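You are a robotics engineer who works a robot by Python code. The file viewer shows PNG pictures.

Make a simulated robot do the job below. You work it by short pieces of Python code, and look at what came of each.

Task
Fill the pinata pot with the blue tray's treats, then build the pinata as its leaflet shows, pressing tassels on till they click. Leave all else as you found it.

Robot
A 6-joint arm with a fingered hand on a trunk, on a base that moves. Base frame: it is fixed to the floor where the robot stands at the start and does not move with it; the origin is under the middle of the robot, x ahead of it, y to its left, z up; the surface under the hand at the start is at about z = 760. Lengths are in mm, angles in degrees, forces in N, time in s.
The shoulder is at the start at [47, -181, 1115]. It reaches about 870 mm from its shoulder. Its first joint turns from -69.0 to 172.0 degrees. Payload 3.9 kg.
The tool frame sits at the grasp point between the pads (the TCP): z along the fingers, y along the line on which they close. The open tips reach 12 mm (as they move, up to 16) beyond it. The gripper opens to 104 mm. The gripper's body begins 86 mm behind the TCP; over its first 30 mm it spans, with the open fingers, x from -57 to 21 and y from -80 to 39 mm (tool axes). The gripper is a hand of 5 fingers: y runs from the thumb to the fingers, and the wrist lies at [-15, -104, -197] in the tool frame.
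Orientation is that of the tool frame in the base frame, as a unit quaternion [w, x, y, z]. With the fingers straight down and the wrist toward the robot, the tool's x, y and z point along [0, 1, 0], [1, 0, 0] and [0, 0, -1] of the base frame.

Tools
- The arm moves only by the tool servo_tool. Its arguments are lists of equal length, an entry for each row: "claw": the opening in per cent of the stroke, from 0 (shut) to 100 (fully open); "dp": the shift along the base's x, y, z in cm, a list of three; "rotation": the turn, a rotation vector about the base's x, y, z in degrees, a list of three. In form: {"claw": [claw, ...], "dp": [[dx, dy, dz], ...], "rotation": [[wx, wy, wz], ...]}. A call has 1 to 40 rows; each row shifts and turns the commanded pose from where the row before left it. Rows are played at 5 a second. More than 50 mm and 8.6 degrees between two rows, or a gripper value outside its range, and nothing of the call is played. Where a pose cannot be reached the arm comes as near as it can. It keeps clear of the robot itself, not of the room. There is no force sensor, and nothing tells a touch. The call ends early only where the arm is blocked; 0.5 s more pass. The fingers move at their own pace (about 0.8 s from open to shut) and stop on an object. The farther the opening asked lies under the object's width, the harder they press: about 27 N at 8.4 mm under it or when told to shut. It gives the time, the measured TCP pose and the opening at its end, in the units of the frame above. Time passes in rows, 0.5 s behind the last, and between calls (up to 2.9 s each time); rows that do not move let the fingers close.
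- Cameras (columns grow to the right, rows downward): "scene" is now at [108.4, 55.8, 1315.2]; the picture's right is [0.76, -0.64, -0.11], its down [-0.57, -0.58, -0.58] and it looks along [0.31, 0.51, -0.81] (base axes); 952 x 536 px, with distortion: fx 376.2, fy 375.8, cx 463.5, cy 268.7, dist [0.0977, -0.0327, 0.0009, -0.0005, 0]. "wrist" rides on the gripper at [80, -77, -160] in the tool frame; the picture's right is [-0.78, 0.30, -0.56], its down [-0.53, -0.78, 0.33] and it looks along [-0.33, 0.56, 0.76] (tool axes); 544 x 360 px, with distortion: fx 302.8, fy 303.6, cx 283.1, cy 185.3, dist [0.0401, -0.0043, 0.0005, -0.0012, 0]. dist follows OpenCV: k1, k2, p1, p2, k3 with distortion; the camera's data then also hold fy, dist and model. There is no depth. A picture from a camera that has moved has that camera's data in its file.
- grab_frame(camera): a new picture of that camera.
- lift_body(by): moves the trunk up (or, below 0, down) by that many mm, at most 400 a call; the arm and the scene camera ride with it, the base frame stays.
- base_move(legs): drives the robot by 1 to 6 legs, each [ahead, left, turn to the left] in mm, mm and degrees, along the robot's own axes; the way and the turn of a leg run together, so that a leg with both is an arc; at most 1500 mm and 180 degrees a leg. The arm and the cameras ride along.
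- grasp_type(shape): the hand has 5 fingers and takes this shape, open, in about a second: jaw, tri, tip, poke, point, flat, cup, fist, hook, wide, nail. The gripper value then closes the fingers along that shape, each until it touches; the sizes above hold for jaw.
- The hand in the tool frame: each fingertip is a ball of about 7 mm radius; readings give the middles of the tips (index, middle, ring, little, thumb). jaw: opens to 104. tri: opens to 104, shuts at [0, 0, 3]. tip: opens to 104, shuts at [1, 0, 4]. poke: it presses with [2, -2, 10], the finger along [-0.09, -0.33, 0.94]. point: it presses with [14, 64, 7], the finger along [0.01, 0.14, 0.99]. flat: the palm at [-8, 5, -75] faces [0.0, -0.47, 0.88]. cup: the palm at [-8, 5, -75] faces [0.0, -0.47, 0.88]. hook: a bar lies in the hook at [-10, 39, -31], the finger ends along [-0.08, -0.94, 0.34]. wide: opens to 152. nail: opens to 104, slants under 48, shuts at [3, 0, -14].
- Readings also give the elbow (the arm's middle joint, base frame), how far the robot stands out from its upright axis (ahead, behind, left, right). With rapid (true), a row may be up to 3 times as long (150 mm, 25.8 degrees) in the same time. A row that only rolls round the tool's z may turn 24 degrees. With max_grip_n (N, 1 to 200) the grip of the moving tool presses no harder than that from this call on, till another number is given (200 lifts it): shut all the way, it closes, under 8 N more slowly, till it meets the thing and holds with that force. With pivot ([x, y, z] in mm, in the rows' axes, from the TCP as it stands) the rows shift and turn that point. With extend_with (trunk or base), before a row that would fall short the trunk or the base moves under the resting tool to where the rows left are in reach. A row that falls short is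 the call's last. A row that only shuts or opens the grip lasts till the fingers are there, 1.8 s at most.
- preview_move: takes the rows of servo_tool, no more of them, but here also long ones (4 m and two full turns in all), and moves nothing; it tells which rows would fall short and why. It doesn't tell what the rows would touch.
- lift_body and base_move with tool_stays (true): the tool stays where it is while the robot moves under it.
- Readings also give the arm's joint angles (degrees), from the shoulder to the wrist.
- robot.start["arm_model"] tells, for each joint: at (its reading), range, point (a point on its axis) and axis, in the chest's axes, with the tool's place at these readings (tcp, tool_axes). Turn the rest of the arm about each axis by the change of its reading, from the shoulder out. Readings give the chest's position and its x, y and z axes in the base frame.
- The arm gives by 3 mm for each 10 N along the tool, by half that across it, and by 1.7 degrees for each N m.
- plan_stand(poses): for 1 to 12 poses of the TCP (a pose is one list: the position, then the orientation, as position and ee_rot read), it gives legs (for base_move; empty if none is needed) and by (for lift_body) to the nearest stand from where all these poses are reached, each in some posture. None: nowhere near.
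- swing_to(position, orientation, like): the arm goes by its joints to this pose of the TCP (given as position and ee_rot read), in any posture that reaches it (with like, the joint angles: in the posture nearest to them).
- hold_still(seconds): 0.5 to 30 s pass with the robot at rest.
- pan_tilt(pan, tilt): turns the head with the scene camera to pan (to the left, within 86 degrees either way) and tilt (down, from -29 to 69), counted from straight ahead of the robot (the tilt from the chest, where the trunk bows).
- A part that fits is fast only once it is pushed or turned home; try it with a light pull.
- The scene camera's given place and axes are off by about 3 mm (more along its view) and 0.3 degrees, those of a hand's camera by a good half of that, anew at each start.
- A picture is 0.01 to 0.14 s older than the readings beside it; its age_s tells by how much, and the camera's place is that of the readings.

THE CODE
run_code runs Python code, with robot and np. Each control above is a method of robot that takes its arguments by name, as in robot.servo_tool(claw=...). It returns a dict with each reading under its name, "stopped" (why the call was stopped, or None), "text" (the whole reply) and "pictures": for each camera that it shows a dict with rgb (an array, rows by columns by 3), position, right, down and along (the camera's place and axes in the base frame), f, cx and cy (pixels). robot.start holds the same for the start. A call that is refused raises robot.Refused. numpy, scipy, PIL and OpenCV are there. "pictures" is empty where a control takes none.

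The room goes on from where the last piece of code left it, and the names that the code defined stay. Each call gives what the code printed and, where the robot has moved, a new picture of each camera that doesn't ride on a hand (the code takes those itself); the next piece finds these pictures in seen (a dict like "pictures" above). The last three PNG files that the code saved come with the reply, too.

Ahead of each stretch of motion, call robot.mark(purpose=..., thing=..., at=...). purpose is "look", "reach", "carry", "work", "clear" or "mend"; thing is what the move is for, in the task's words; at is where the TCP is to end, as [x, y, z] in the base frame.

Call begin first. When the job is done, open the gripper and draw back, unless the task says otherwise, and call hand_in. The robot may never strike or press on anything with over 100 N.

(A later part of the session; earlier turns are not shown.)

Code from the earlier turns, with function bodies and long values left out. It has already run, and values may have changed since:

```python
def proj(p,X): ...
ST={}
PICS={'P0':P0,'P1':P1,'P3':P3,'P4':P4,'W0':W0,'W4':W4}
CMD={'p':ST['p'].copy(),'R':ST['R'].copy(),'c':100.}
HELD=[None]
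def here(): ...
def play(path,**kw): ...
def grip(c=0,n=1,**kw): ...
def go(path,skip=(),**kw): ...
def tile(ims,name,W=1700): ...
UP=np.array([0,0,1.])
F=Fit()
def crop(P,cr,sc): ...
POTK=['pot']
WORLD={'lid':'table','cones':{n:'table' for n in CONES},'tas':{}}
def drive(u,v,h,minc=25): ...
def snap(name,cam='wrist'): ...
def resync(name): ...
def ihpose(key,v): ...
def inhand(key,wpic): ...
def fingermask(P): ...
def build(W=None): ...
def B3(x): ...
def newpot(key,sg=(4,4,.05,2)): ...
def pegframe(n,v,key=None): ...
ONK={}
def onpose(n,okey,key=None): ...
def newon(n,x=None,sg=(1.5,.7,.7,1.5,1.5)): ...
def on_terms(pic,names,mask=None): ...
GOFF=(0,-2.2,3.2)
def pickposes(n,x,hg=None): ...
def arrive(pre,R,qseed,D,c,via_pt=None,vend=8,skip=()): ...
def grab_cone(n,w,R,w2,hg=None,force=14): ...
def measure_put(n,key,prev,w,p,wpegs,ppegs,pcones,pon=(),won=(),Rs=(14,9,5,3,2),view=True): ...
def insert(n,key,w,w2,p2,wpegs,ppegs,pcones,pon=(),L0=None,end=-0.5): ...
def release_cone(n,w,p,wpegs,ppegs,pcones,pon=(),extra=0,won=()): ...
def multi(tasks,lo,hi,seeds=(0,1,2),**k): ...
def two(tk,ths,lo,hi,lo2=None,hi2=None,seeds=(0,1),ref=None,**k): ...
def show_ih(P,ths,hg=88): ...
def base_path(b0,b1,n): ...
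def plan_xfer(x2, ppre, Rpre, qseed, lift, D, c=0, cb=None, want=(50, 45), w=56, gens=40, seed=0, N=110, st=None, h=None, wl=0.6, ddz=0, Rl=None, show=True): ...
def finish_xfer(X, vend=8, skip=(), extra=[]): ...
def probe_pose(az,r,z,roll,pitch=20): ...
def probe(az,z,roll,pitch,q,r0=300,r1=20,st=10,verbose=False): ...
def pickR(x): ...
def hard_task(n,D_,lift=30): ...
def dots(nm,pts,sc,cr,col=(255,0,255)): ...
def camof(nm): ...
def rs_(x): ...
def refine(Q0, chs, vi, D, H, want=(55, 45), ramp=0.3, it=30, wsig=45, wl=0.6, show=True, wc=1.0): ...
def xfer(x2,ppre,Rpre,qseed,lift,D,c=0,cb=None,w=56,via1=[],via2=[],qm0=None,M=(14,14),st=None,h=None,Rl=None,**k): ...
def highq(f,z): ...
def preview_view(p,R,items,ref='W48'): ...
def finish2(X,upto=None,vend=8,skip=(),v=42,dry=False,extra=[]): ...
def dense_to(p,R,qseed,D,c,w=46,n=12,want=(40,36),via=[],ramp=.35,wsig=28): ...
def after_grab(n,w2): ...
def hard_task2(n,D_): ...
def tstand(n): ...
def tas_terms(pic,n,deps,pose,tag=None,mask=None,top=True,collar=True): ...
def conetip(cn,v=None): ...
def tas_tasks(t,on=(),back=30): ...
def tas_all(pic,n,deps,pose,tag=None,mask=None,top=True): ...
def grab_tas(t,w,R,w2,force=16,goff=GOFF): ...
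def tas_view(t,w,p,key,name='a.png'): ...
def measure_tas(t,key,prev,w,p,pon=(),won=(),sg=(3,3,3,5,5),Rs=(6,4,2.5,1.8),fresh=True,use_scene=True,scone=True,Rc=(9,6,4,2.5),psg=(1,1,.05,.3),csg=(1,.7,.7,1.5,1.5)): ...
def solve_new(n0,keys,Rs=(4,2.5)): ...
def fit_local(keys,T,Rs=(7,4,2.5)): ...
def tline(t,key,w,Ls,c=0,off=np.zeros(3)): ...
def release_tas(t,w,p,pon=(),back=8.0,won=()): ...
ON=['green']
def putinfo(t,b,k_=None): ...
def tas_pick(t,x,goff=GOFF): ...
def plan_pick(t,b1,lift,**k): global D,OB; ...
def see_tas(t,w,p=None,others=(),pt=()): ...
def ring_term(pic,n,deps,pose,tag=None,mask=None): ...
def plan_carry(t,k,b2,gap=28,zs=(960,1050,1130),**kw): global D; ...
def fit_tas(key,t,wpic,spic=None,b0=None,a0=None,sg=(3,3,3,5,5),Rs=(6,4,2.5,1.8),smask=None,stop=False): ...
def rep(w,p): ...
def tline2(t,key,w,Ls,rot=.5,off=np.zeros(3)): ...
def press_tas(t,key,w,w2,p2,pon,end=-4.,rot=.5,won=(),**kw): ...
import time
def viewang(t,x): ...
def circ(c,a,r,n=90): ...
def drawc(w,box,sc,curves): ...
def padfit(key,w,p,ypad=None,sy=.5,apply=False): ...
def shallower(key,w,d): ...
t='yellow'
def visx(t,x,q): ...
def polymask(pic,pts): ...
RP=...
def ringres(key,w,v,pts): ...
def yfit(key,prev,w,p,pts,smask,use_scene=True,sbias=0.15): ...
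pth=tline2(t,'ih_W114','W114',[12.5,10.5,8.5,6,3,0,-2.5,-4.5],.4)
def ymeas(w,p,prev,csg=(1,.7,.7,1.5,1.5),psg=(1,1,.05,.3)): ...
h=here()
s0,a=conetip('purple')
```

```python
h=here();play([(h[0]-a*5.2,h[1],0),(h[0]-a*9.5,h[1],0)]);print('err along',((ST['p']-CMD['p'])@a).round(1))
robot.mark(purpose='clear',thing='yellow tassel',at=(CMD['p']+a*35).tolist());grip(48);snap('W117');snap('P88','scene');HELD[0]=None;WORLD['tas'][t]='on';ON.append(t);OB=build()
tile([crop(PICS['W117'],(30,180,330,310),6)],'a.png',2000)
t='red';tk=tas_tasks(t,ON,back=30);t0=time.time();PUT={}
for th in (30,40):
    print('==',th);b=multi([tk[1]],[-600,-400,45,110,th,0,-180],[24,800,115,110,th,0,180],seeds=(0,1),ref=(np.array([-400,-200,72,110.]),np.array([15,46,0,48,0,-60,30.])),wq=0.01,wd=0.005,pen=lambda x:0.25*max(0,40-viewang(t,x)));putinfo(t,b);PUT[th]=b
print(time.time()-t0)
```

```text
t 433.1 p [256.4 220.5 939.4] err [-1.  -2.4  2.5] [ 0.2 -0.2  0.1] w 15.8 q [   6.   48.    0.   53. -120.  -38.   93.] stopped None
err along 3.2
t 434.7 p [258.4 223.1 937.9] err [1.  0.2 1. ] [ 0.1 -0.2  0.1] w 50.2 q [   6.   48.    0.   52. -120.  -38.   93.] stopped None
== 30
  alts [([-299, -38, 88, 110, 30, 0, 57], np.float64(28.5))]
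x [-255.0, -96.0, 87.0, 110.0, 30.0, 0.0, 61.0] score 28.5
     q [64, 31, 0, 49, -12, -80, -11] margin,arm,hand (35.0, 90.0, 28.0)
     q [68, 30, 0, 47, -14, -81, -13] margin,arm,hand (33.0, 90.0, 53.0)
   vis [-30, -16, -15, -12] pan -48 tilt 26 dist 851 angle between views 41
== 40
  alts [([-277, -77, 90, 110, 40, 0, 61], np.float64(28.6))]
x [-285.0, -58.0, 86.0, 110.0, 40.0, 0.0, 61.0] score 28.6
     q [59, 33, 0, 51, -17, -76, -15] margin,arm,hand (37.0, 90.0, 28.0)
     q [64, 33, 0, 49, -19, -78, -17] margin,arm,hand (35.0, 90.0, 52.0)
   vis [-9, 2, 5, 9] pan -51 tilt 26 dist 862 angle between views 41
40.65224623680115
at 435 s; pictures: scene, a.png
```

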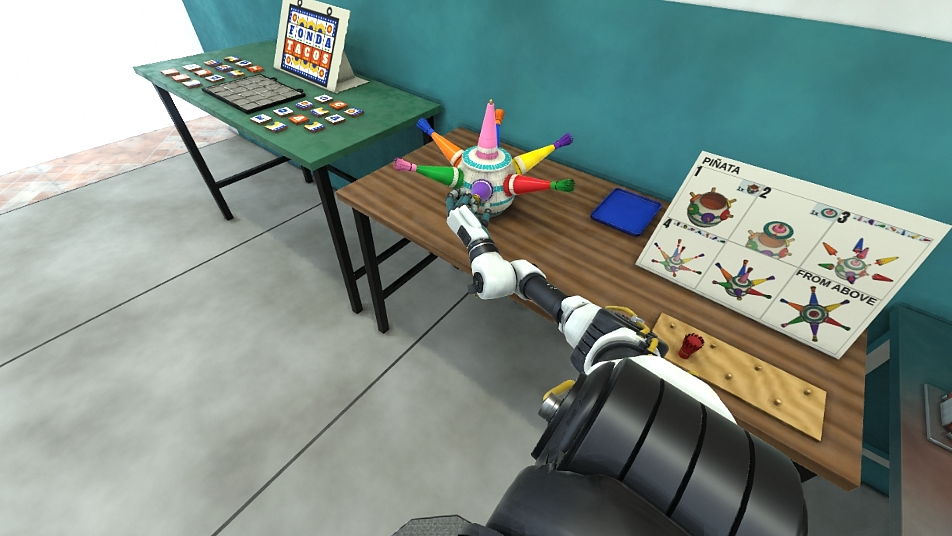

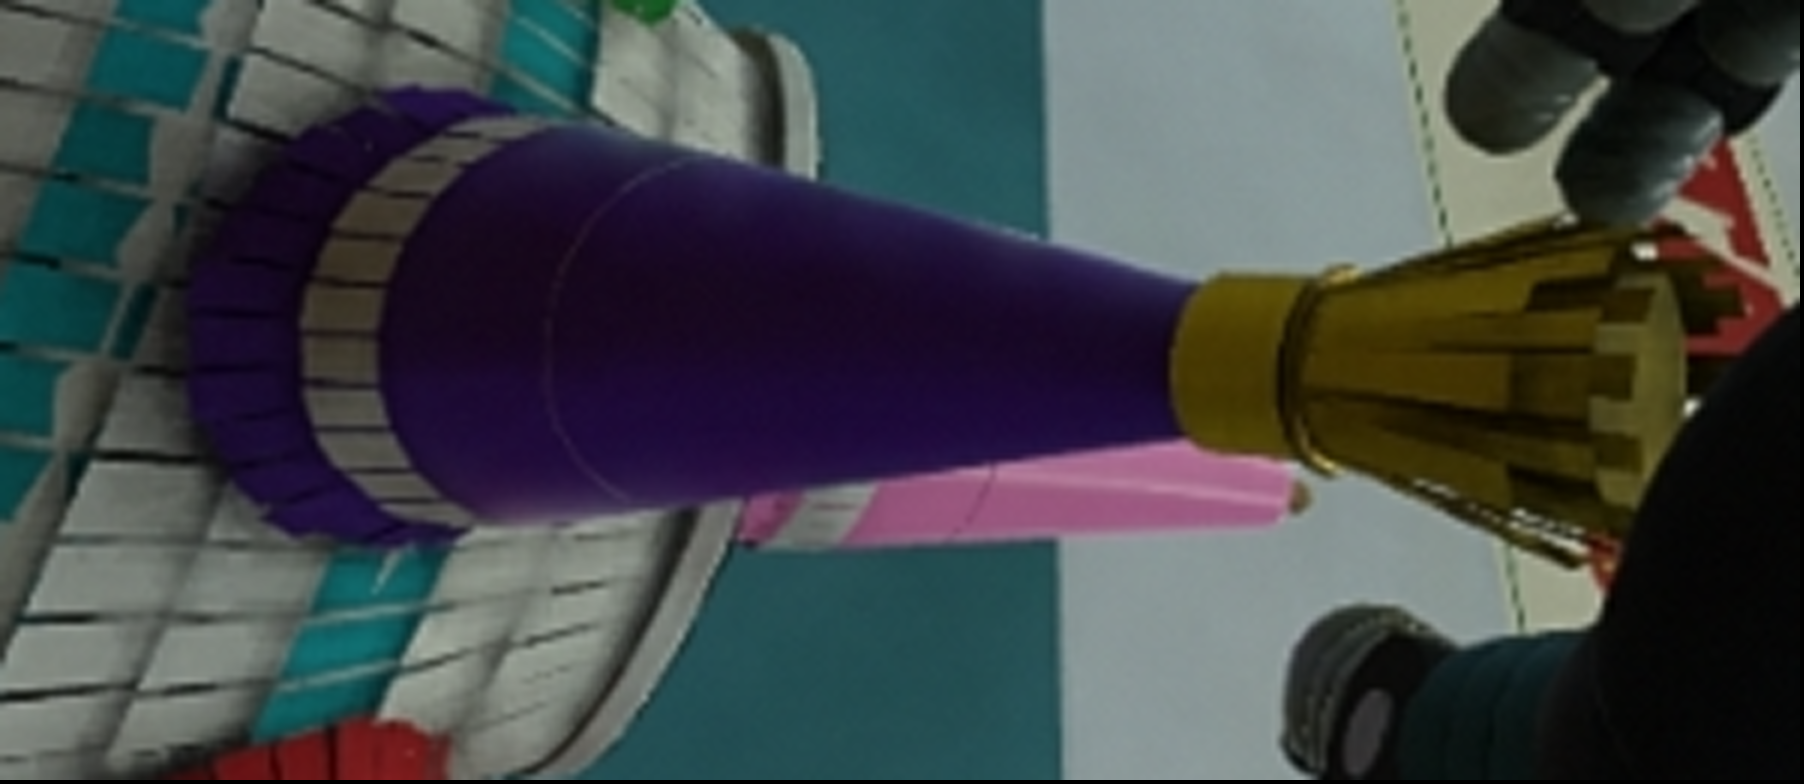

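```python
t0=time.time()
for th in (34,42):
  for ph in ((-20,20),(20,50),(50,80),(80,120),(120,170)):
    print('==',th,ph);b=multi([tk[1]],[-600,-500,45,110,th,0,ph[0]],[24,800,115,110,th,0,ph[1]],seeds=(0,),ref=(np.array([-400,-200,72,110.]),np.array([15,46,0,48,0,-60,30.])),wq=0.005,wd=0.004,pen=lambda x:0.25*max(0,40-viewang(t,x)));putinfo(t,b);PUT[th,ph[0]]=b
print(time.time()-t0)
```

```text
== 34 (-20, 20)
  alts []
x [-277.0, 30.0, 101.0, 110.0, 34.0, 0.0, 19.0] score 27.9
     q [-30, 110, 0, 69, 70, -83, 61] margin,arm,hand (30.0, 90.0, 29.0)
     q [-28, 112, 0, 68, 72, -85, 58] margin,arm,hand (30.0, 90.0, 53.0)
   vis [1, 3, 4, 5] pan -71 tilt 27 dist 828 angle between views 76
== 34 (20, 50)
  alts []
x [-300.0, 5.0, 82.0, 110.0, 34.0, 0.0, 50.0] score 28.9
     q [62, 34, 0, 49, -17, -80, -8] margin,arm,hand (35.0, 90.0, 28.0)
     q [66, 33, 0, 47, -19, -81, -10] margin,arm,hand (33.0, 90.0, 53.0)
   vis [-18, -2, 0, 2] pan -51 tilt 26 dist 854 angle between views 46
== 34 (50, 80)
  alts []
x [-277.0, -43.0, 83.0, 110.0, 34.0, 0.0, 58.0] score 29.1
     q [62, 30, 0, 51, -15, -80, -13] margin,arm,hand (35.0, 90.0, 28.0)
     q [66, 30, 0, 49, -17, -81, -15] margin,arm,hand (34.0, 90.0, 53.0)
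   vis [-20, -9, -6, -3] pan -48 tilt 26 dist 850 angle between views 41
== 34 (80, 120)
  alts []
x [-121.0, -316.0, 109.0, 110.0, 34.0, 0.0, 80.0] score 28.2
     q [59, 38, 0, 52, -10, -79, -13] margin,arm,hand (36.0, 90.0, 28.0)
     q [64, 37, 0, 50, -12, -80, -15] margin,arm,hand (35.0, 90.0, 53.0)
   vis [-25, -13, -11, -7] pan -53 tilt 25 dist 863 angle between views 40
== 34 (120, 170)
  alts []
x [-180.0, 28.0, 76.0, 110.0, 34.0, 0.0, 140.0] score 28.3
     q [33, 63, 0, 91, 84, -81, -69] margin,arm,hand (34.0, 90.0, 29.0)
     q [39, 61, 0, 90, 82, -87, -68] margin,arm,hand (28.0, 90.0, 52.0)
   vis [61, 32, 25, 18] pan -44 tilt 30 dist 747 angle between views 43
== 42 (-20, 20)
  alts []
x [-312.0, 279.0, 79.0, 110.0, 42.0, 0.0, 19.0] score 27.9
     q [-29, 110, 0, 81, 59, -78, 53] margin,arm,hand (36.0, 90.0, 29.0)
     q [-26, 111, 0, 80, 60, -80, 49] margin,arm,hand (35.0, 90.0, 52.0)
   vis [28, 22, 16, 10] pan -67 tilt 27 dist 826 angle between views 59
== 42 (20, 50)
  alts []
x [-305.0, 40.0, 78.0, 110.0, 42.0, 0.0, 50.0] score 29.0
     q [60, 30, 0, 51, -24, -78, -11] margin,arm,hand (36.0, 90.0, 28.0)
     q [64, 29, 0, 49, -25, -80, -13] margin,arm,hand (35.0, 90.0, 52.0)
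   vis [1, 14, 17, 13] pan -50 tilt 26 dist 850 angle between views 45
== 42 (50, 80)
  alts []
x [-289.0, -80.0, 94.0, 110.0, 42.0, 0.0, 61.0] score 29.1
     q [55, 41, 0, 52, -15, -77, -13] margin,arm,hand (38.0, 90.0, 28.0)
     q [60, 41, 0, 50, -17, -78, -15] margin,arm,hand (36.0, 90.0, 52.0)
   vis [-7, 5, 8, 13] pan -57 tilt 25 dist 873 angle between views 42
== 42 (80, 120)
  alts []
x [-138.0, -298.0, 107.0, 110.0, 42.0, 0.0, 80.0] score 28.4
     q [57, 36, 0, 53, -17, -76, -15] margin,arm,hand (39.0, 90.0, 28.0)
     q [61, 35, 0, 52, -18, -78, -18] margin,arm,hand (37.0, 90.0, 52.0)
   vis [-6, 4, 8, 13] pan -53 tilt 25 dist 865 angle between views 40
== 42 (120, 170)
  alts []
x [-239.0, -0.0, 80.0, 110.0, 42.0, 0.0, 140.0] score 28.9
     q [35, 63, 0, 80, 81, -75, -81] margin,arm,hand (36.0, 90.0, 28.0)
     q [41, 62, 0, 79, 79, -80, -80] margin,arm,hand (35.0, 90.0, 51.0)
   vis [63, 33, 26, 18] pan -47 tilt 27 dist 804 angle between views 41
97.62571930885315
at 435 s; pictures: none, as the robot has not moved
```

```python
t0=time.time();th=34;b2=PUT[34,120];qmid=(b2[2][1][0]+ST['q'])/2;print(qmid)
b1=multi([tk[0]],[-520,-900,65,110,th,0,0],[24,0,103,110,th,110,0],seeds=(0,1,2),ref=(np.array([-330,-250,85,110.]),qmid),wq=0.04,wd=0.008)
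lift=-ST['R'][:,2]*40;print(lift)
X,g,Rk=plan_pick(t,b1,lift,want=(65,68));print(time.time()-t0)
```

```text
[ 22.7  54.9   0.   71.2 -19.  -62.5  12.5]
  alts [([-447, -268, 68, 110, 34, 13, 0], np.float64(28.0)), ([-471, -313, 73, 110, 34, 19, 0], np.float64(27.9))]
x [-444.0, -276.0, 67.0, 110.0, 34.0, 14.0, 0.0] score 28.0
     q [16, 39, 0, 57, -12, -69, 34] margin,arm,hand (43.0, 90.0, 29.0)
     q [14, 44, 0, 69, -5, -80, 31] margin,arm,hand (35.0, 90.0, 99.0)
[-33.5 -21.3  -5.2]
cost 770 len 580 direct 512 margin 35.0 sig 74.0
  arm  [86, 88, 90, 90, 90, 90, 90, 90, 90, 90, 90, 90, 90, 90, 90, 90, 90, 90, 90, 90, 90, 90, 90, 90, 90, 90, 90, 90, 90, 90, 90, 90, 90, 90, 90, 90, 90, 90, 90, 90]
  hand [18, 26, 30, 34, 38, 42, 47, 51, 55, 58, 62, 65, 67, 69, 68, 77, 88, 95, 94, 94, 94, 94, 94, 94, 94, 94, 91, 87, 83, 79, 75, 71, 68, 63, 58, 52, 46, 39, 33, 27]
  ql [   1.   46.    0.   60. -112.  -40.   84.] qm [  1.  30.   0.  76. -72. -55.  51.] qp [ 22.  40.   0.  65. -10. -78.  30.] 
  mid [178.8 143.9 878.1] after [ 337.4 -199.4  878.1]
rows 9 ikerr 0.1 at 0 margin 36.0 at 8 maxdq 9.0 qend [  1.  30.   0.  76. -72. -55.  51.] 
  near [((3, 0), 'hand_tas_yellow'), ((30, 0), 'hand_cone_purple')]
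sweep ('tas_yellow', 65) legs 371 max u -381
[[224, 202, 932], [208, 188, 916], [195, 174, 902], [185, 160, 890], [179, 147, 880], [217, 99, 878], [265, 24, 878], [302, -56, 878], [327, -141, 878], [343, -203, 877], [357, -214, 874], [373, -226, 871], [391, -245, 865], [408, -270, 856]]
35.73666262626648
at 435 s; pictures: none, as the robot has not moved
```

```python
go(X['p1']);assert ST['r']['stopped'] is None and np.linalg.norm(ST['p']-CMD['p'])<5
robot.mark(purpose='reach',thing='red tassel',at=g.tolist());drive(*b1[0][:3],minc=35);finish2(X)
see_tas(t,'W118',others=[]);snap('P89','scene');print(F.v['t_red'],F.sd('t_red'))
```

```text
rows 9 ikerr 0.1 at 0 margin 36.0 at 8 maxdq 9.0 qend [  1.  30.   0.  76. -72. -55.  51.] 
  near [((3, 0), 'hand_tas_yellow'), ((30, 0), 'hand_cone_purple')]
t 436.8 p [179.4 143.1 879.5] err [ 0.6 -0.8  1.4] [ 0.3 -0.3 -0.3] w 50.2 q [  0.  30.   0.  76. -72. -56.  51.] stopped None
sweep ('tas_yellow', 64) legs 371 max u -381
base [-367.  -369.6   67.1] uv [-439.8 -279.1] p [ 342.4 -202.6  877.9] stopped None t 439.0 out [491.0, 318.0, 284.0, 612.0]
rows 11 ikerr 0.0 at 10 margin 35.0 at 1 maxdq 9.0 qend [ 22.  40.   0.  66. -10. -79.  30.] 
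  near [((27, 10), 'hand_tas_red')]
t 442.2 p [ 408.5 -271.1  856.1] err [ 0.7 -0.6  0.5] [-0.1 -0.   0. ] w 50.4 q [ 21.  41.   0.  68.  -9. -80.  31.] stopped None
W118 [-0.45, -0.5, -0.04, -0.06, 0.05, -0.03] +- [0.35, 0.34, 0.53, 0.08, 0.07, 0.09]
t_red [409.44, -285.79] +- [0.05, 0.06]
[ 409.4 -285.8] [0.  0.1]
at 442 s; pictures: scene, a.png
```

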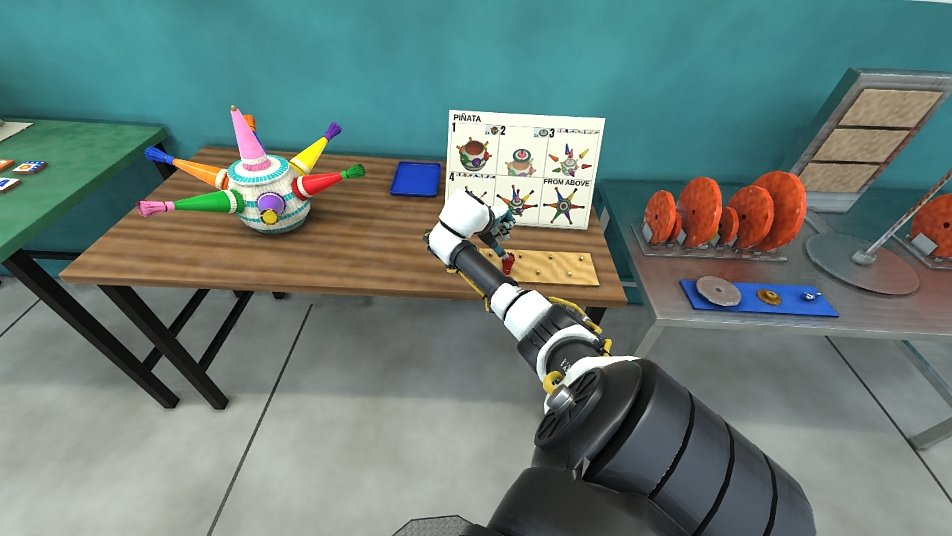

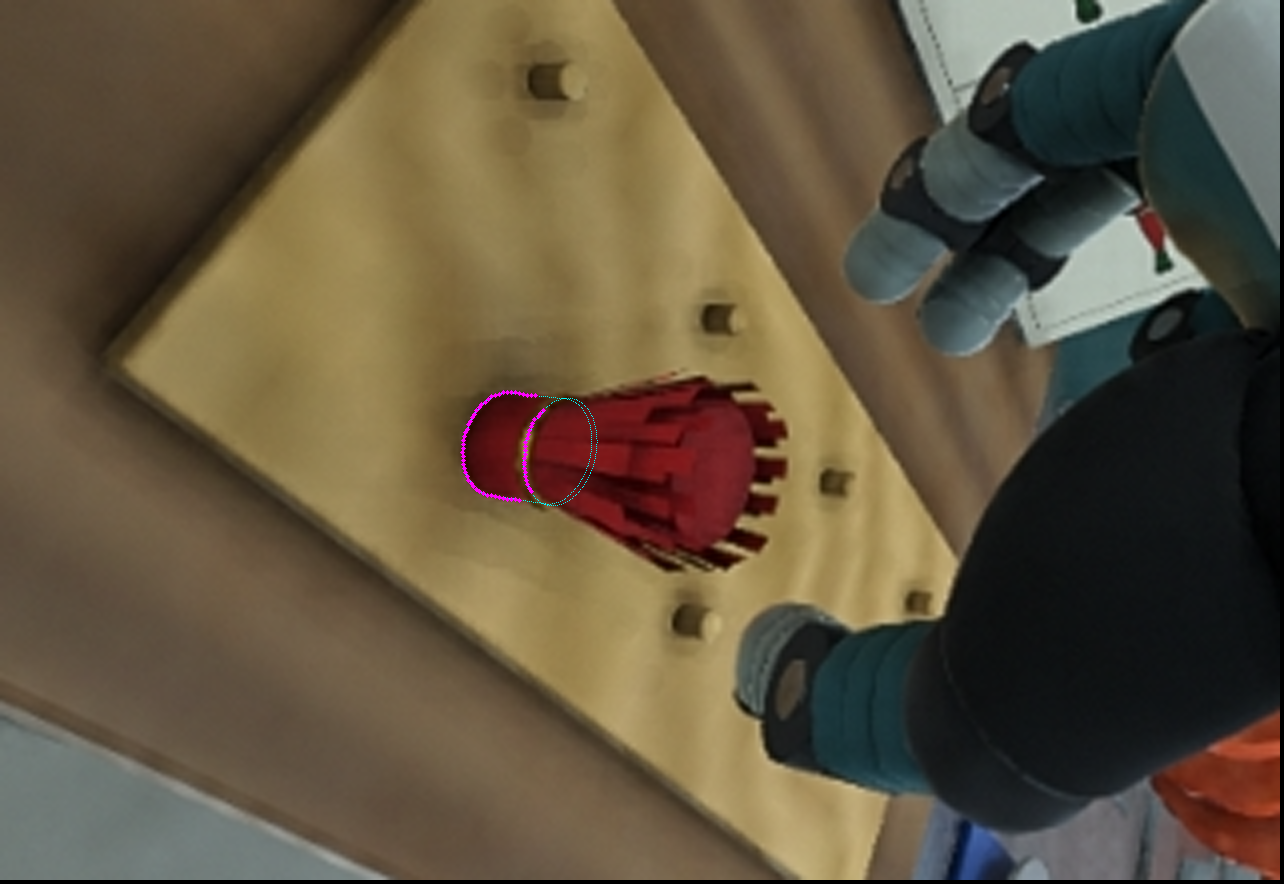

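```python
k=grab_tas(t,'W118',Rk,'W119',force=16,goff=GOFF)
X=plan_carry(t,k,b2,gap=27,want=(70,70),zs=(1050,1130,1180))
```

```text
true tcp [ 408.7 -270.4  855.5] cmd [ 407.8 -270.5  855.6] [-0.1 -0.   0.1]
rows 6 ikerr 0.0 at 4 margin 38.0 at 0 maxdq 3.0 qend [ 20.  38.   0.  59. -12. -71.  34.] 
  near [((29, 5), 'hand_table')]
t 444.9 p [ 411.4 -283.9  806.4] err [ 0.3 -0.4  0.7] [-0.1 -0.   0. ] w 15.0 q [ 20.  39.   0.  61. -12. -72.  34.] stopped None
[[9.0, 11.2, 4.9], [-9.7, 13.3, 4.5], [-24.7, -6.9, -58.6], [-36.4, -7.8, -64.0], [-0.1, -18.1, 2.3]]
ih_W119 base [18.2 -4.4 34. ] tilt 33.7 -1.4 axis at pads [-1.5 -5.3  4.4] sd [0.69, 0.85, 2.16, 0.84, 1.24]
[ 408.1 -288.9  768.1] [-1.5  0.1 57.3] stood at [ 409.4 -285.8  767. ]
cost 1012 len 882 direct 730 margin 25.0 sig 70.0
  arm  [90, 90, 90, 90, 90, 90, 90, 90, 90, 90, 90, 90, 90, 90, 90, 90, 90, 90, 90, 90, 90, 90, 90, 90, 90, 90, 90, 90, 90, 90, 90, 90, 90, 90, 90, 90, 90, 90, 90, 90]
  hand [31, 55, 79, 104, 108, 108, 108, 108, 108, 108, 108, 108, 108, 108, 108, 108, 108, 108, 108, 108, 108, 108, 108, 105, 71, 42, 25, 25, 24, 23, 23, 22, 21, 20, 19, 18, 17, 16, 16, 15]
  ql [ 20.  40.   0.  64. -10. -75.  32.] qm [ 46.  59.   0.  93.  75. -90. -60.] qp [ 46.  59.   0.  90.  79. -90. -68.] 
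  mid [ 300.5  -79.2 1143.5] after [ 432.9  377.4 1143.5]
rows 18 ikerr 0.1 at 13 margin 25.0 at 17 maxdq 7.0 qend [ 46.  59.   0.  93.  75. -90. -60.] 
  near [((10, 0), 'held_table'), ((36, 0), 'hand_table')]
sweep ('cone_pink', 25) legs 398 max u -180
[[411, -284, 834], [402, -223, 906], [383, -168, 980], [354, -122, 1052], [315, -88, 1121], [325, -10, 1143], [360, 94, 1143], [390, 199, 1143], [417, 306, 1143], [433, 378, 1143], [432, 379, 1141], [432, 380, 1138], [431, 381, 1136], [431, 382, 1133]]
at 445 s; pictures: scene, a.png
```

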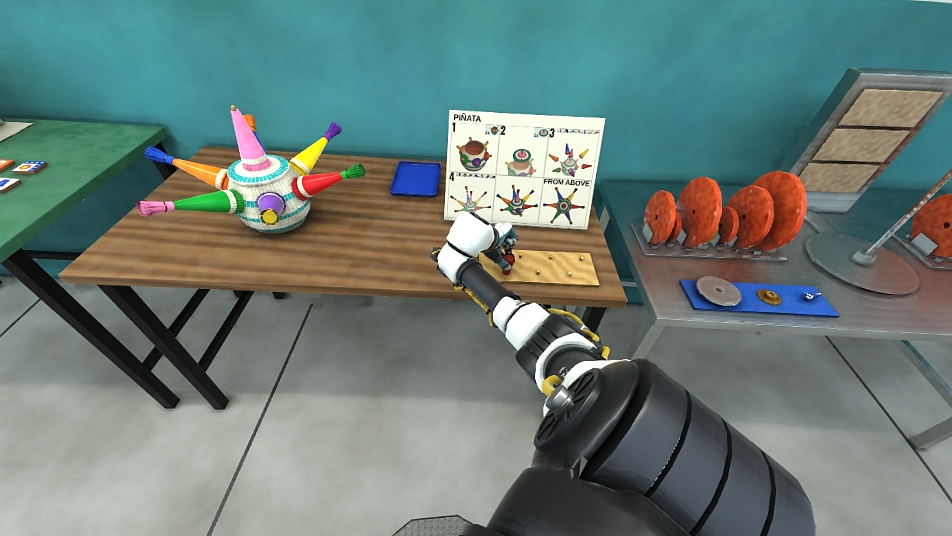

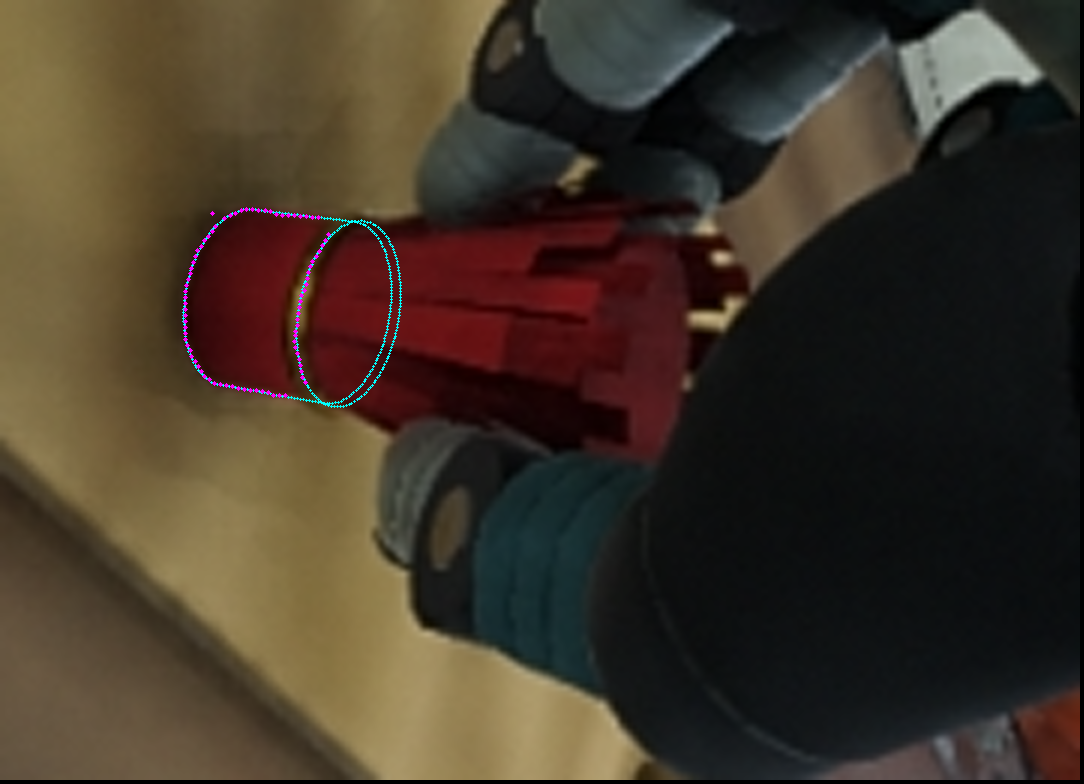

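```python
robot.mark(purpose='carry',thing='red tassel',at=X['ppre'].tolist());r=go(X['p1']);assert ST['r']['stopped'] is None and np.linalg.norm(ST['p']-CMD['p'])<4
snap('W120');fit_tas('ih_W120',t,'W120',None,*ihpose(k,F.v),sg=(3,3,3,5,5));zb=inhand('ih_W120','W120')(F.v)[0];print('tassel base',zb);assert zb[2]>1097
drive(*b2[0][:3],minc=20);finish2(X);snap('W121');snap('P90','scene');print(ST['r']['fingertips'])
measure_tas(t,'ih_W121',k,'W121','P90',['orange','green','purple'],[],Rc=(9,7,5,4,2.5));rep('W121','P90')
```

```text
rows 18 ikerr 0.1 at 13 margin 25.0 at 17 maxdq 7.0 qend [ 46.  59.   0.  93.  75. -90. -60.] 
  near [((10, 0), 'held_table'), ((36, 0), 'hand_table')]
t 449.0 p [ 299.4  -80.7 1144.4] err [-1.1 -1.5  0.9] [ 0.   0.3 -0. ] w 13.9 q [ 45.  60.   0.  94.  75. -90. -59.] stopped None
ih_W120 base [18.8  1.9 32.8] tilt 30.4 -2.7 axis at pads [1.  0.2 2.6] sd [0.69, 0.88, 2.21, 0.91, 1.21]
tassel base [ 300.1  -79.1 1106.6]
sweep ('cone_pink', 26) legs 398 max u -180
base [-182.2  -12.9   75.9] uv [-180.5   27.8] p [ 433.5  377.4 1144.1] stopped None t 452.7 out [559.0, 309.0, 284.0, 582.0]
rows 4 ikerr 0.0 at 3 margin 25.0 at 0 maxdq 3.0 qend [ 45.  59.   0.  91.  79. -90. -67.] 
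  near [((14, 3), 'held_cone_pink'), ((42, 3), 'hand_cone_pink')]
t 453.8 p [ 431.7  382.2 1132.3] err [ 1.2 -0.1 -0.6] [-0.  -0.1 -0.1] w 13.9 q [ 45.  60.   0.  92.  79. -90. -66.] stopped None
[[9.4, 11.7, 3.7], [-7.5, 14.4, 3.7], [-24.4, -3.7, -65.7], [-37.3, -5.4, -69.8], [1.1, -16.1, 2.7]]
ih_W121 base [20.9  1.4 33. ] tilt 30.2 -2.8 axis at pads [ 2.7 -0.4  1.7] sd [0.27, 0.23, 0.54, 0.81, 1.12]
W121 [0.27, -0.09, 0.08, -0.02, -0.04, -0.01] +- [0.45, 0.48, 0.5, 0.08, 0.08, 0.09]
P90 [0.04, -0.04, 0.08, 0.06, -0.01, -0.02] +- [0.51, 0.5, 0.54, 0.05, 0.05, 0.08]
pot_W121 [436.74, 377.5, 829.59, 220.93] +- [0.65, 0.61, 0.05, 0.12]
on_pink1 [2.3, 0.1, 0.03, 0.1, 0.06] +- [0.65, 0.61, 0.61, 0.26, 0.14]
   in hand [20.9  1.4 33.1] 30.2 -2.8 sd [0.33, 0.34, 0.84, 0.82, 1.13] tip [ 436.5  380.  1067.5]
along 25.9 side 3.1 vert -5.0 | tilt side -3.1 vert -0.9
   res [('W121', 'held', 'Tred', 59, 0.05, 0.27), ('W121', 'held_ring', 'Tred', 27, -0.03, 0.13), ('P90', 'held', 'Tred', 22, 0.08, 0.12)]
at 454 s; pictures: scene, a.png
```

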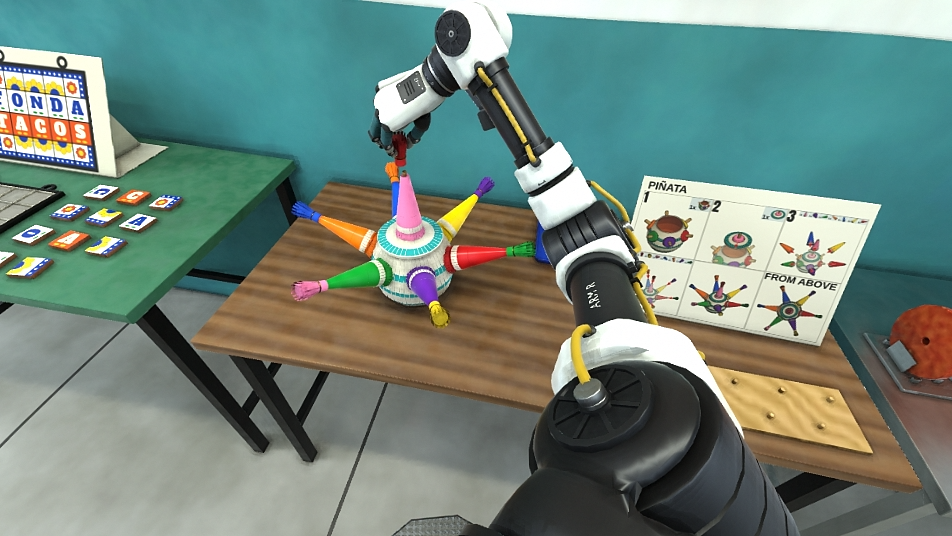

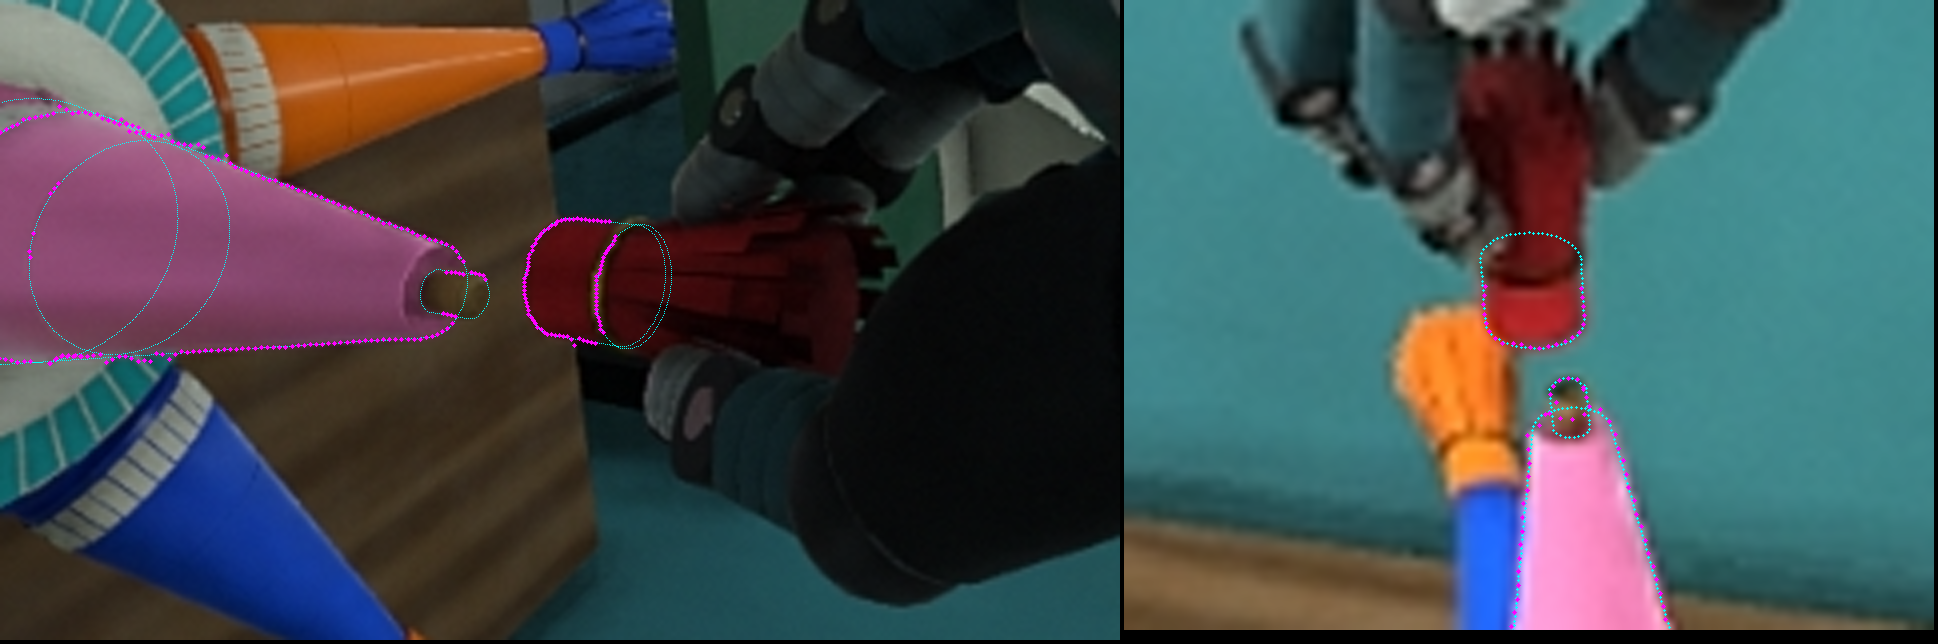

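```python
resync('W121');h=here();pth=tline(t,'ih_W121','W121',[22,18,15.5,14.5]);pth=[((h[0]+pth[0][0])/2+[0,0,.5],pth[0][1],0)]+pth
go(pth,('cone_pink',));snap('W122');snap('P91','scene')
measure_tas(t,'ih_W122','ih_W121','W122','P91',['orange','green','purple'],[],fresh=False,Rc=(4,2.5),Rs=(4,2.5,1.8));rep('W122','P91')
```

```text
true tcp [ 431.6  382.5 1132.6] cmd [ 430.5  382.3 1132.9] [-0.  -0.  -0.1]
rows 5 ikerr 0.0 at 0 margin 19.0 at 0 maxdq 7.0 qend [ 48.  56.   0.  87.  75. -95. -69.] 
  near []
t 455.1 p [ 435.5  381.2 1121.3] err [-1.6 -0.3  0.2] [ 0.2 -0.   0. ] w 13.2 q [ 48.  57.   0.  89.  76. -94. -68.] stopped None
ih_W122 base [19.8  0.5 32.9] tilt 31.6 -1.5 axis at pads [ 1.1 -0.4  2.5] sd [0.27, 0.23, 0.55, 0.82, 1.11]
W122 [-0.33, 0.15, -0.28, 0.01, 0.05, -0.01] +- [0.37, 0.31, 0.47, 0.07, 0.07, 0.08]
P91 [0.03, -0.06, 0.02, 0.05, -0.0, -0.01] +- [0.49, 0.5, 0.53, 0.04, 0.04, 0.05]
pot_W121 [436.74, 377.5, 829.59, 220.93] +- 
on_pink1 [2.3, 0.1, 0.03, 0.1, 0.06] +- 
   in hand [19.8  0.5 32.9] 31.7 -1.5 sd [0.3, 0.29, 0.73, 0.83, 1.12] tip [ 436.5  380.  1067.5]
along 15.1 side -0.6 vert -0.1 | tilt side 1.8 vert -0.1
   res [('W122', 'held', 'Tred', 60, 0.02, 0.41), ('W122', 'held_ring', 'Tred', 28, 0.04, 0.13), ('P91', 'held', 'Tred', 23, 0.19, 0.22)]
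at 455 s; pictures: scene, a.png
```

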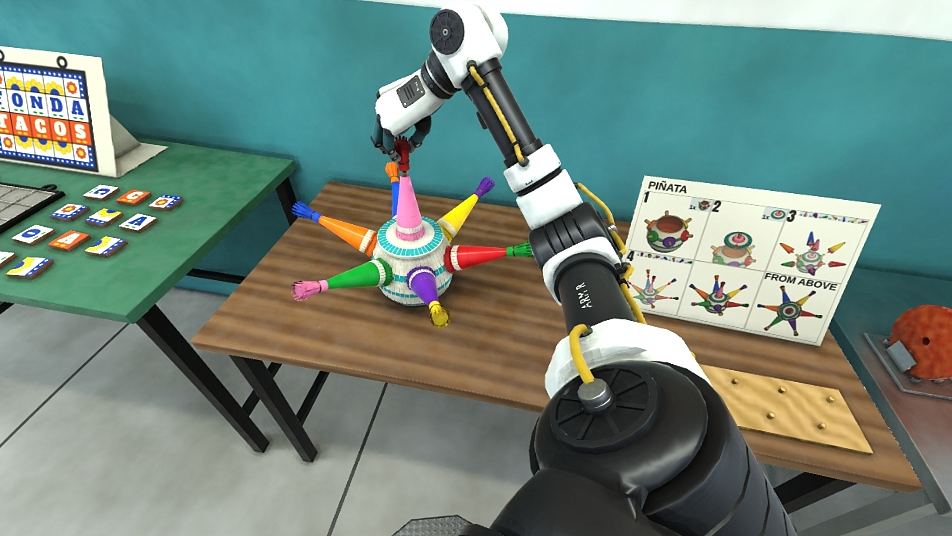

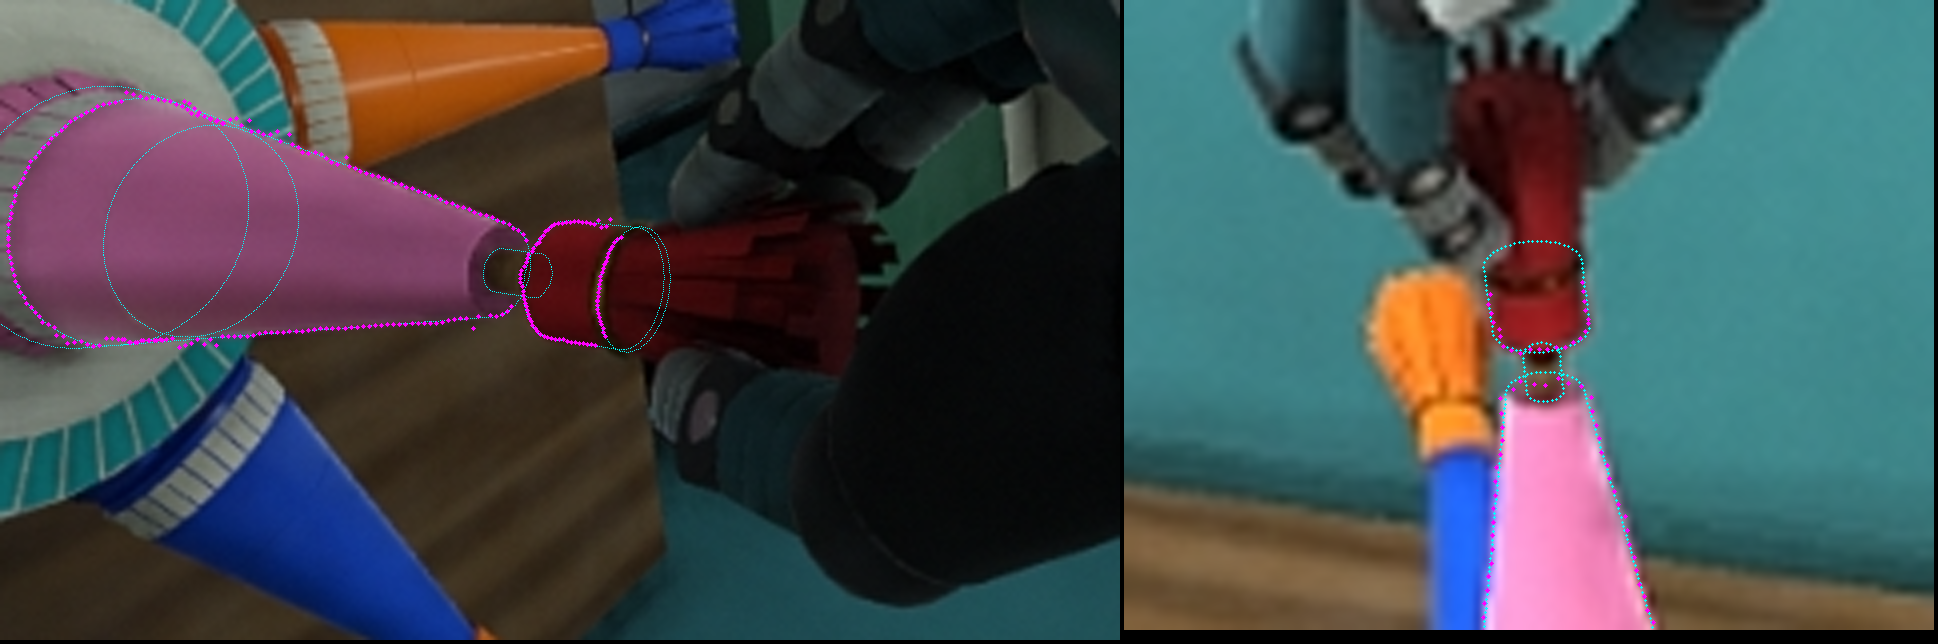

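```python
press_tas(t,'ih_W122','W122','W123','P92',['orange','green','purple'],end=-5.,rot=.4)
```

```text
true tcp [ 435.7  380.7 1121. ] cmd [ 437.1  381.5 1121.1] [ 0.1 -0.   0. ]
rows 8 ikerr 0.0 at 4 margin 23.0 at 0 maxdq 2.0 qend [ 43.  58.   0.  89.  78. -89. -69.] 
  near []
t 457.2 p [ 434.6  380.2 1105.8] err [-1.2 -0.6  4.9] [ 0.3 -0.2  0. ] w 13.7 q [ 43.  59.   0.  90.  79. -89. -68.] stopped None
[[9.1, 12.7, 4.1], [-9.0, 14.4, 4.3], [-24.4, -3.7, -65.7], [-37.3, -5.4, -69.8], [-0.5, -16.8, 3.0]] err along 4.9
ih_W123 base [17.3 -0.3 33.5] tilt 31.7 -1.7 axis at pads [-1.  -1.4  3.9] sd [0.33, 0.31, 0.73, 0.83, 1.17]
W123 [-0.17, -0.39, -0.23, -0.04, 0.05, -0.01] +- [0.45, 0.48, 0.5, 0.08, 0.08, 0.09]
P92 [0.08, -0.11, -0.0, 0.04, -0.01, -0.03] +- [0.51, 0.51, 0.54, 0.05, 0.05, 0.08]
pot_W123 [436.97, 377.47, 829.59, 220.9] +- [0.66, 0.62, 0.05, 0.12]
on_pink2 [1.81, 0.65, 0.38, -0.99, -0.29] +- [0.66, 0.6, 0.6, 0.29, 0.15]
   in hand [17.3 -0.4 33.3] 31.6 -1.8 sd [0.38, 0.4, 0.98, 0.84, 1.17] tip [ 436.9  379.4 1066.9]
along 1.2 side 1.1 vert 0.1 | tilt side 1.7 vert 0.3
   res [('W123', 'held', 'Tred', 60, 0.12, 0.35), ('W123', 'held_ring', 'Tred', 28, -0.02, 0.16), ('P92', 'held', 'Tred', 20, -0.19, 0.65)]
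at 457 s; pictures: scene, a.png
```

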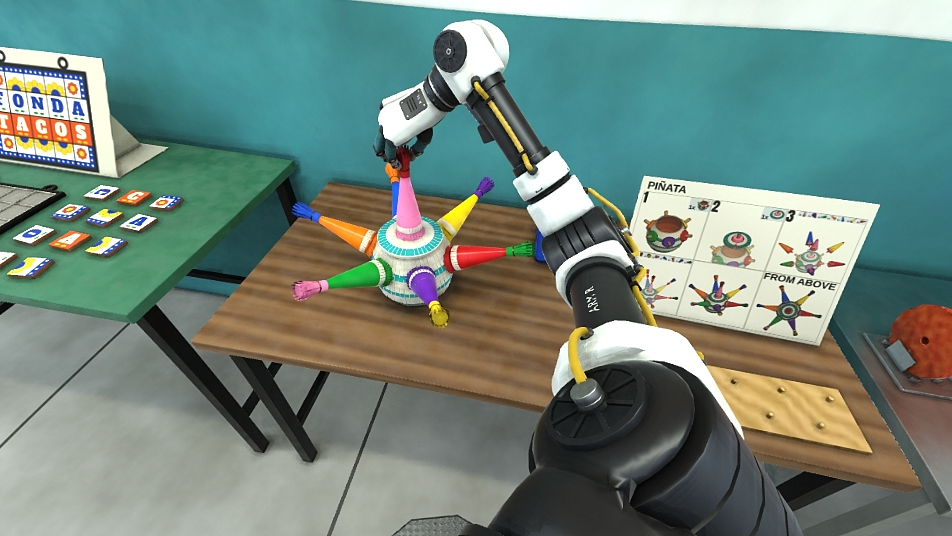

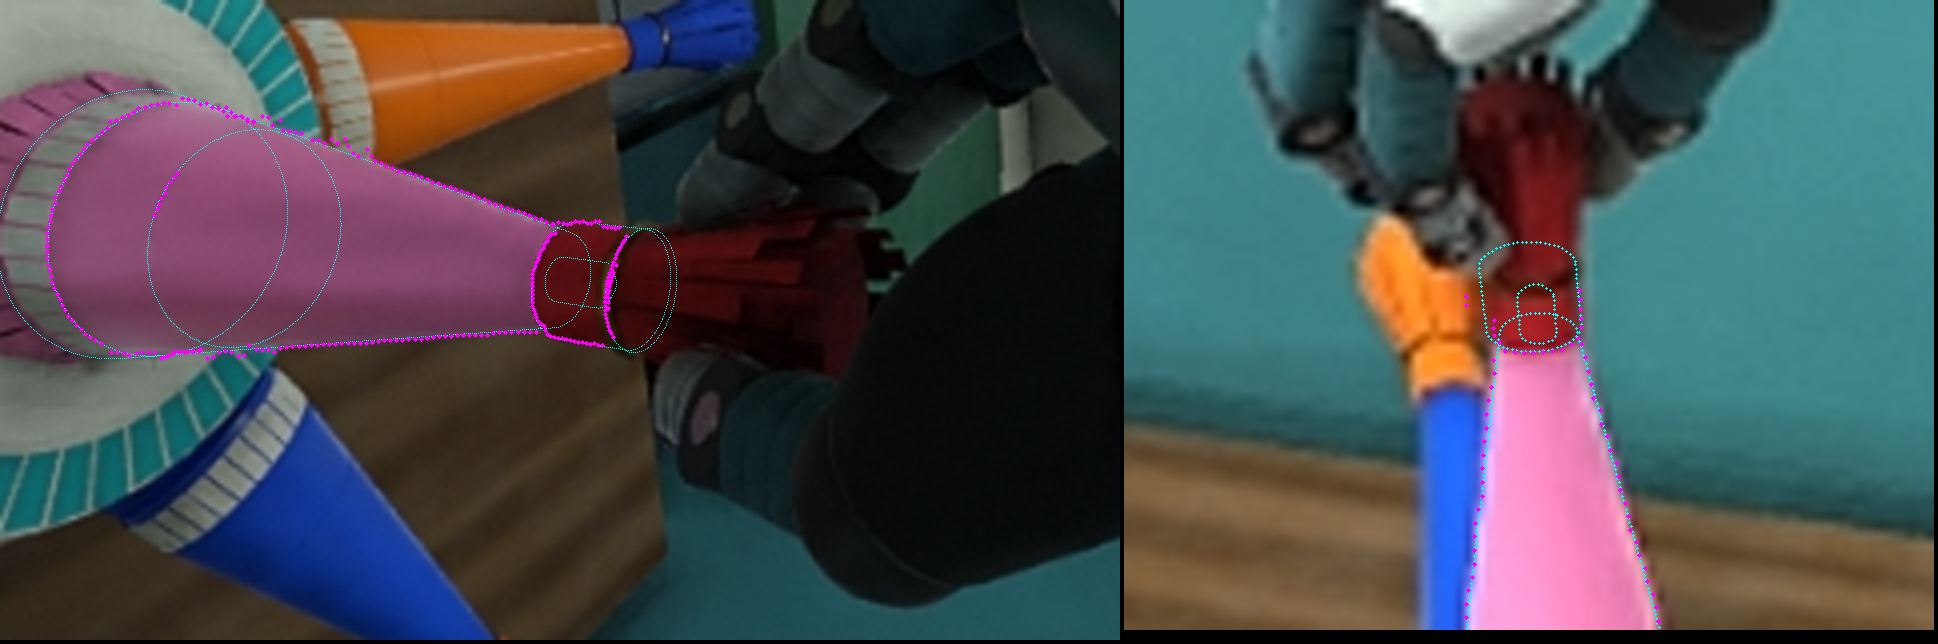

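```python
h=here();a=UP
play([(h[0]+a*5.5,h[1],0),(h[0]+a*10,h[1],0)]);snap('W124');snap('P93','scene');print('err along',((ST['p']-CMD['p'])@a).round(1))
measure_tas(t,'ih_W124','ih_W123','W124','P93',['orange','green','purple'],[],Rc=(7,5,4,2.5),csg=(5,.7,.7,1.5,1.5),psg=(.3,.3,.05,.1));rep('W124','P93')
tile([crop(PICS[w],(30,180,300,295),7) for w in ('W123','W124')],'b.png',2000)
```

```text
t 458.1 p [ 435.9  380.3 1111.6] err [ 0.1 -0.5  0.7] [ 0.1 -0.1  0.1] w 13.7 q [ 45.  58.   0.  89.  78. -91. -68.] stopped None
err along 0.7
ih_W124 base [17.2  2.3 35.2] tilt 32.0 -2.2 axis at pads [-2.   0.9  4.4] sd [0.3, 0.28, 0.67, 0.84, 1.17]
W124 [-0.41, -0.04, -0.12, 0.0, 0.06, 0.0] +- [0.43, 0.47, 0.49, 0.08, 0.08, 0.09]
P93 [0.05, -0.11, -0.02, 0.03, 0.01, -0.01] +- [0.5, 0.5, 0.54, 0.04, 0.04, 0.07]
pot_W124 [436.94, 377.57, 829.59, 220.89] +- [0.29, 0.28, 0.05, 0.08]
on_pink3 [5.89, 0.64, 0.46, -0.24, -0.26] +- [0.75, 0.59, 0.6, 0.28, 0.15]
   in hand [17.3  2.2 34.9] 31.9 -2.3 sd [0.36, 0.37, 0.91, 0.84, 1.18] tip [ 437.2  381.  1071.1]
along 1.2 side 1.7 vert 0.2 | tilt side 1.1 vert 1.0
   res [('W124', 'held', 'Tred', 59, -0.07, 0.32), ('W124', 'held_ring', 'Tred', 27, -0.06, 0.15), ('P93', 'held', 'Tred', 21, -0.53, 0.46)]
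at 458 s; pictures: scene, a.png, b.png
```

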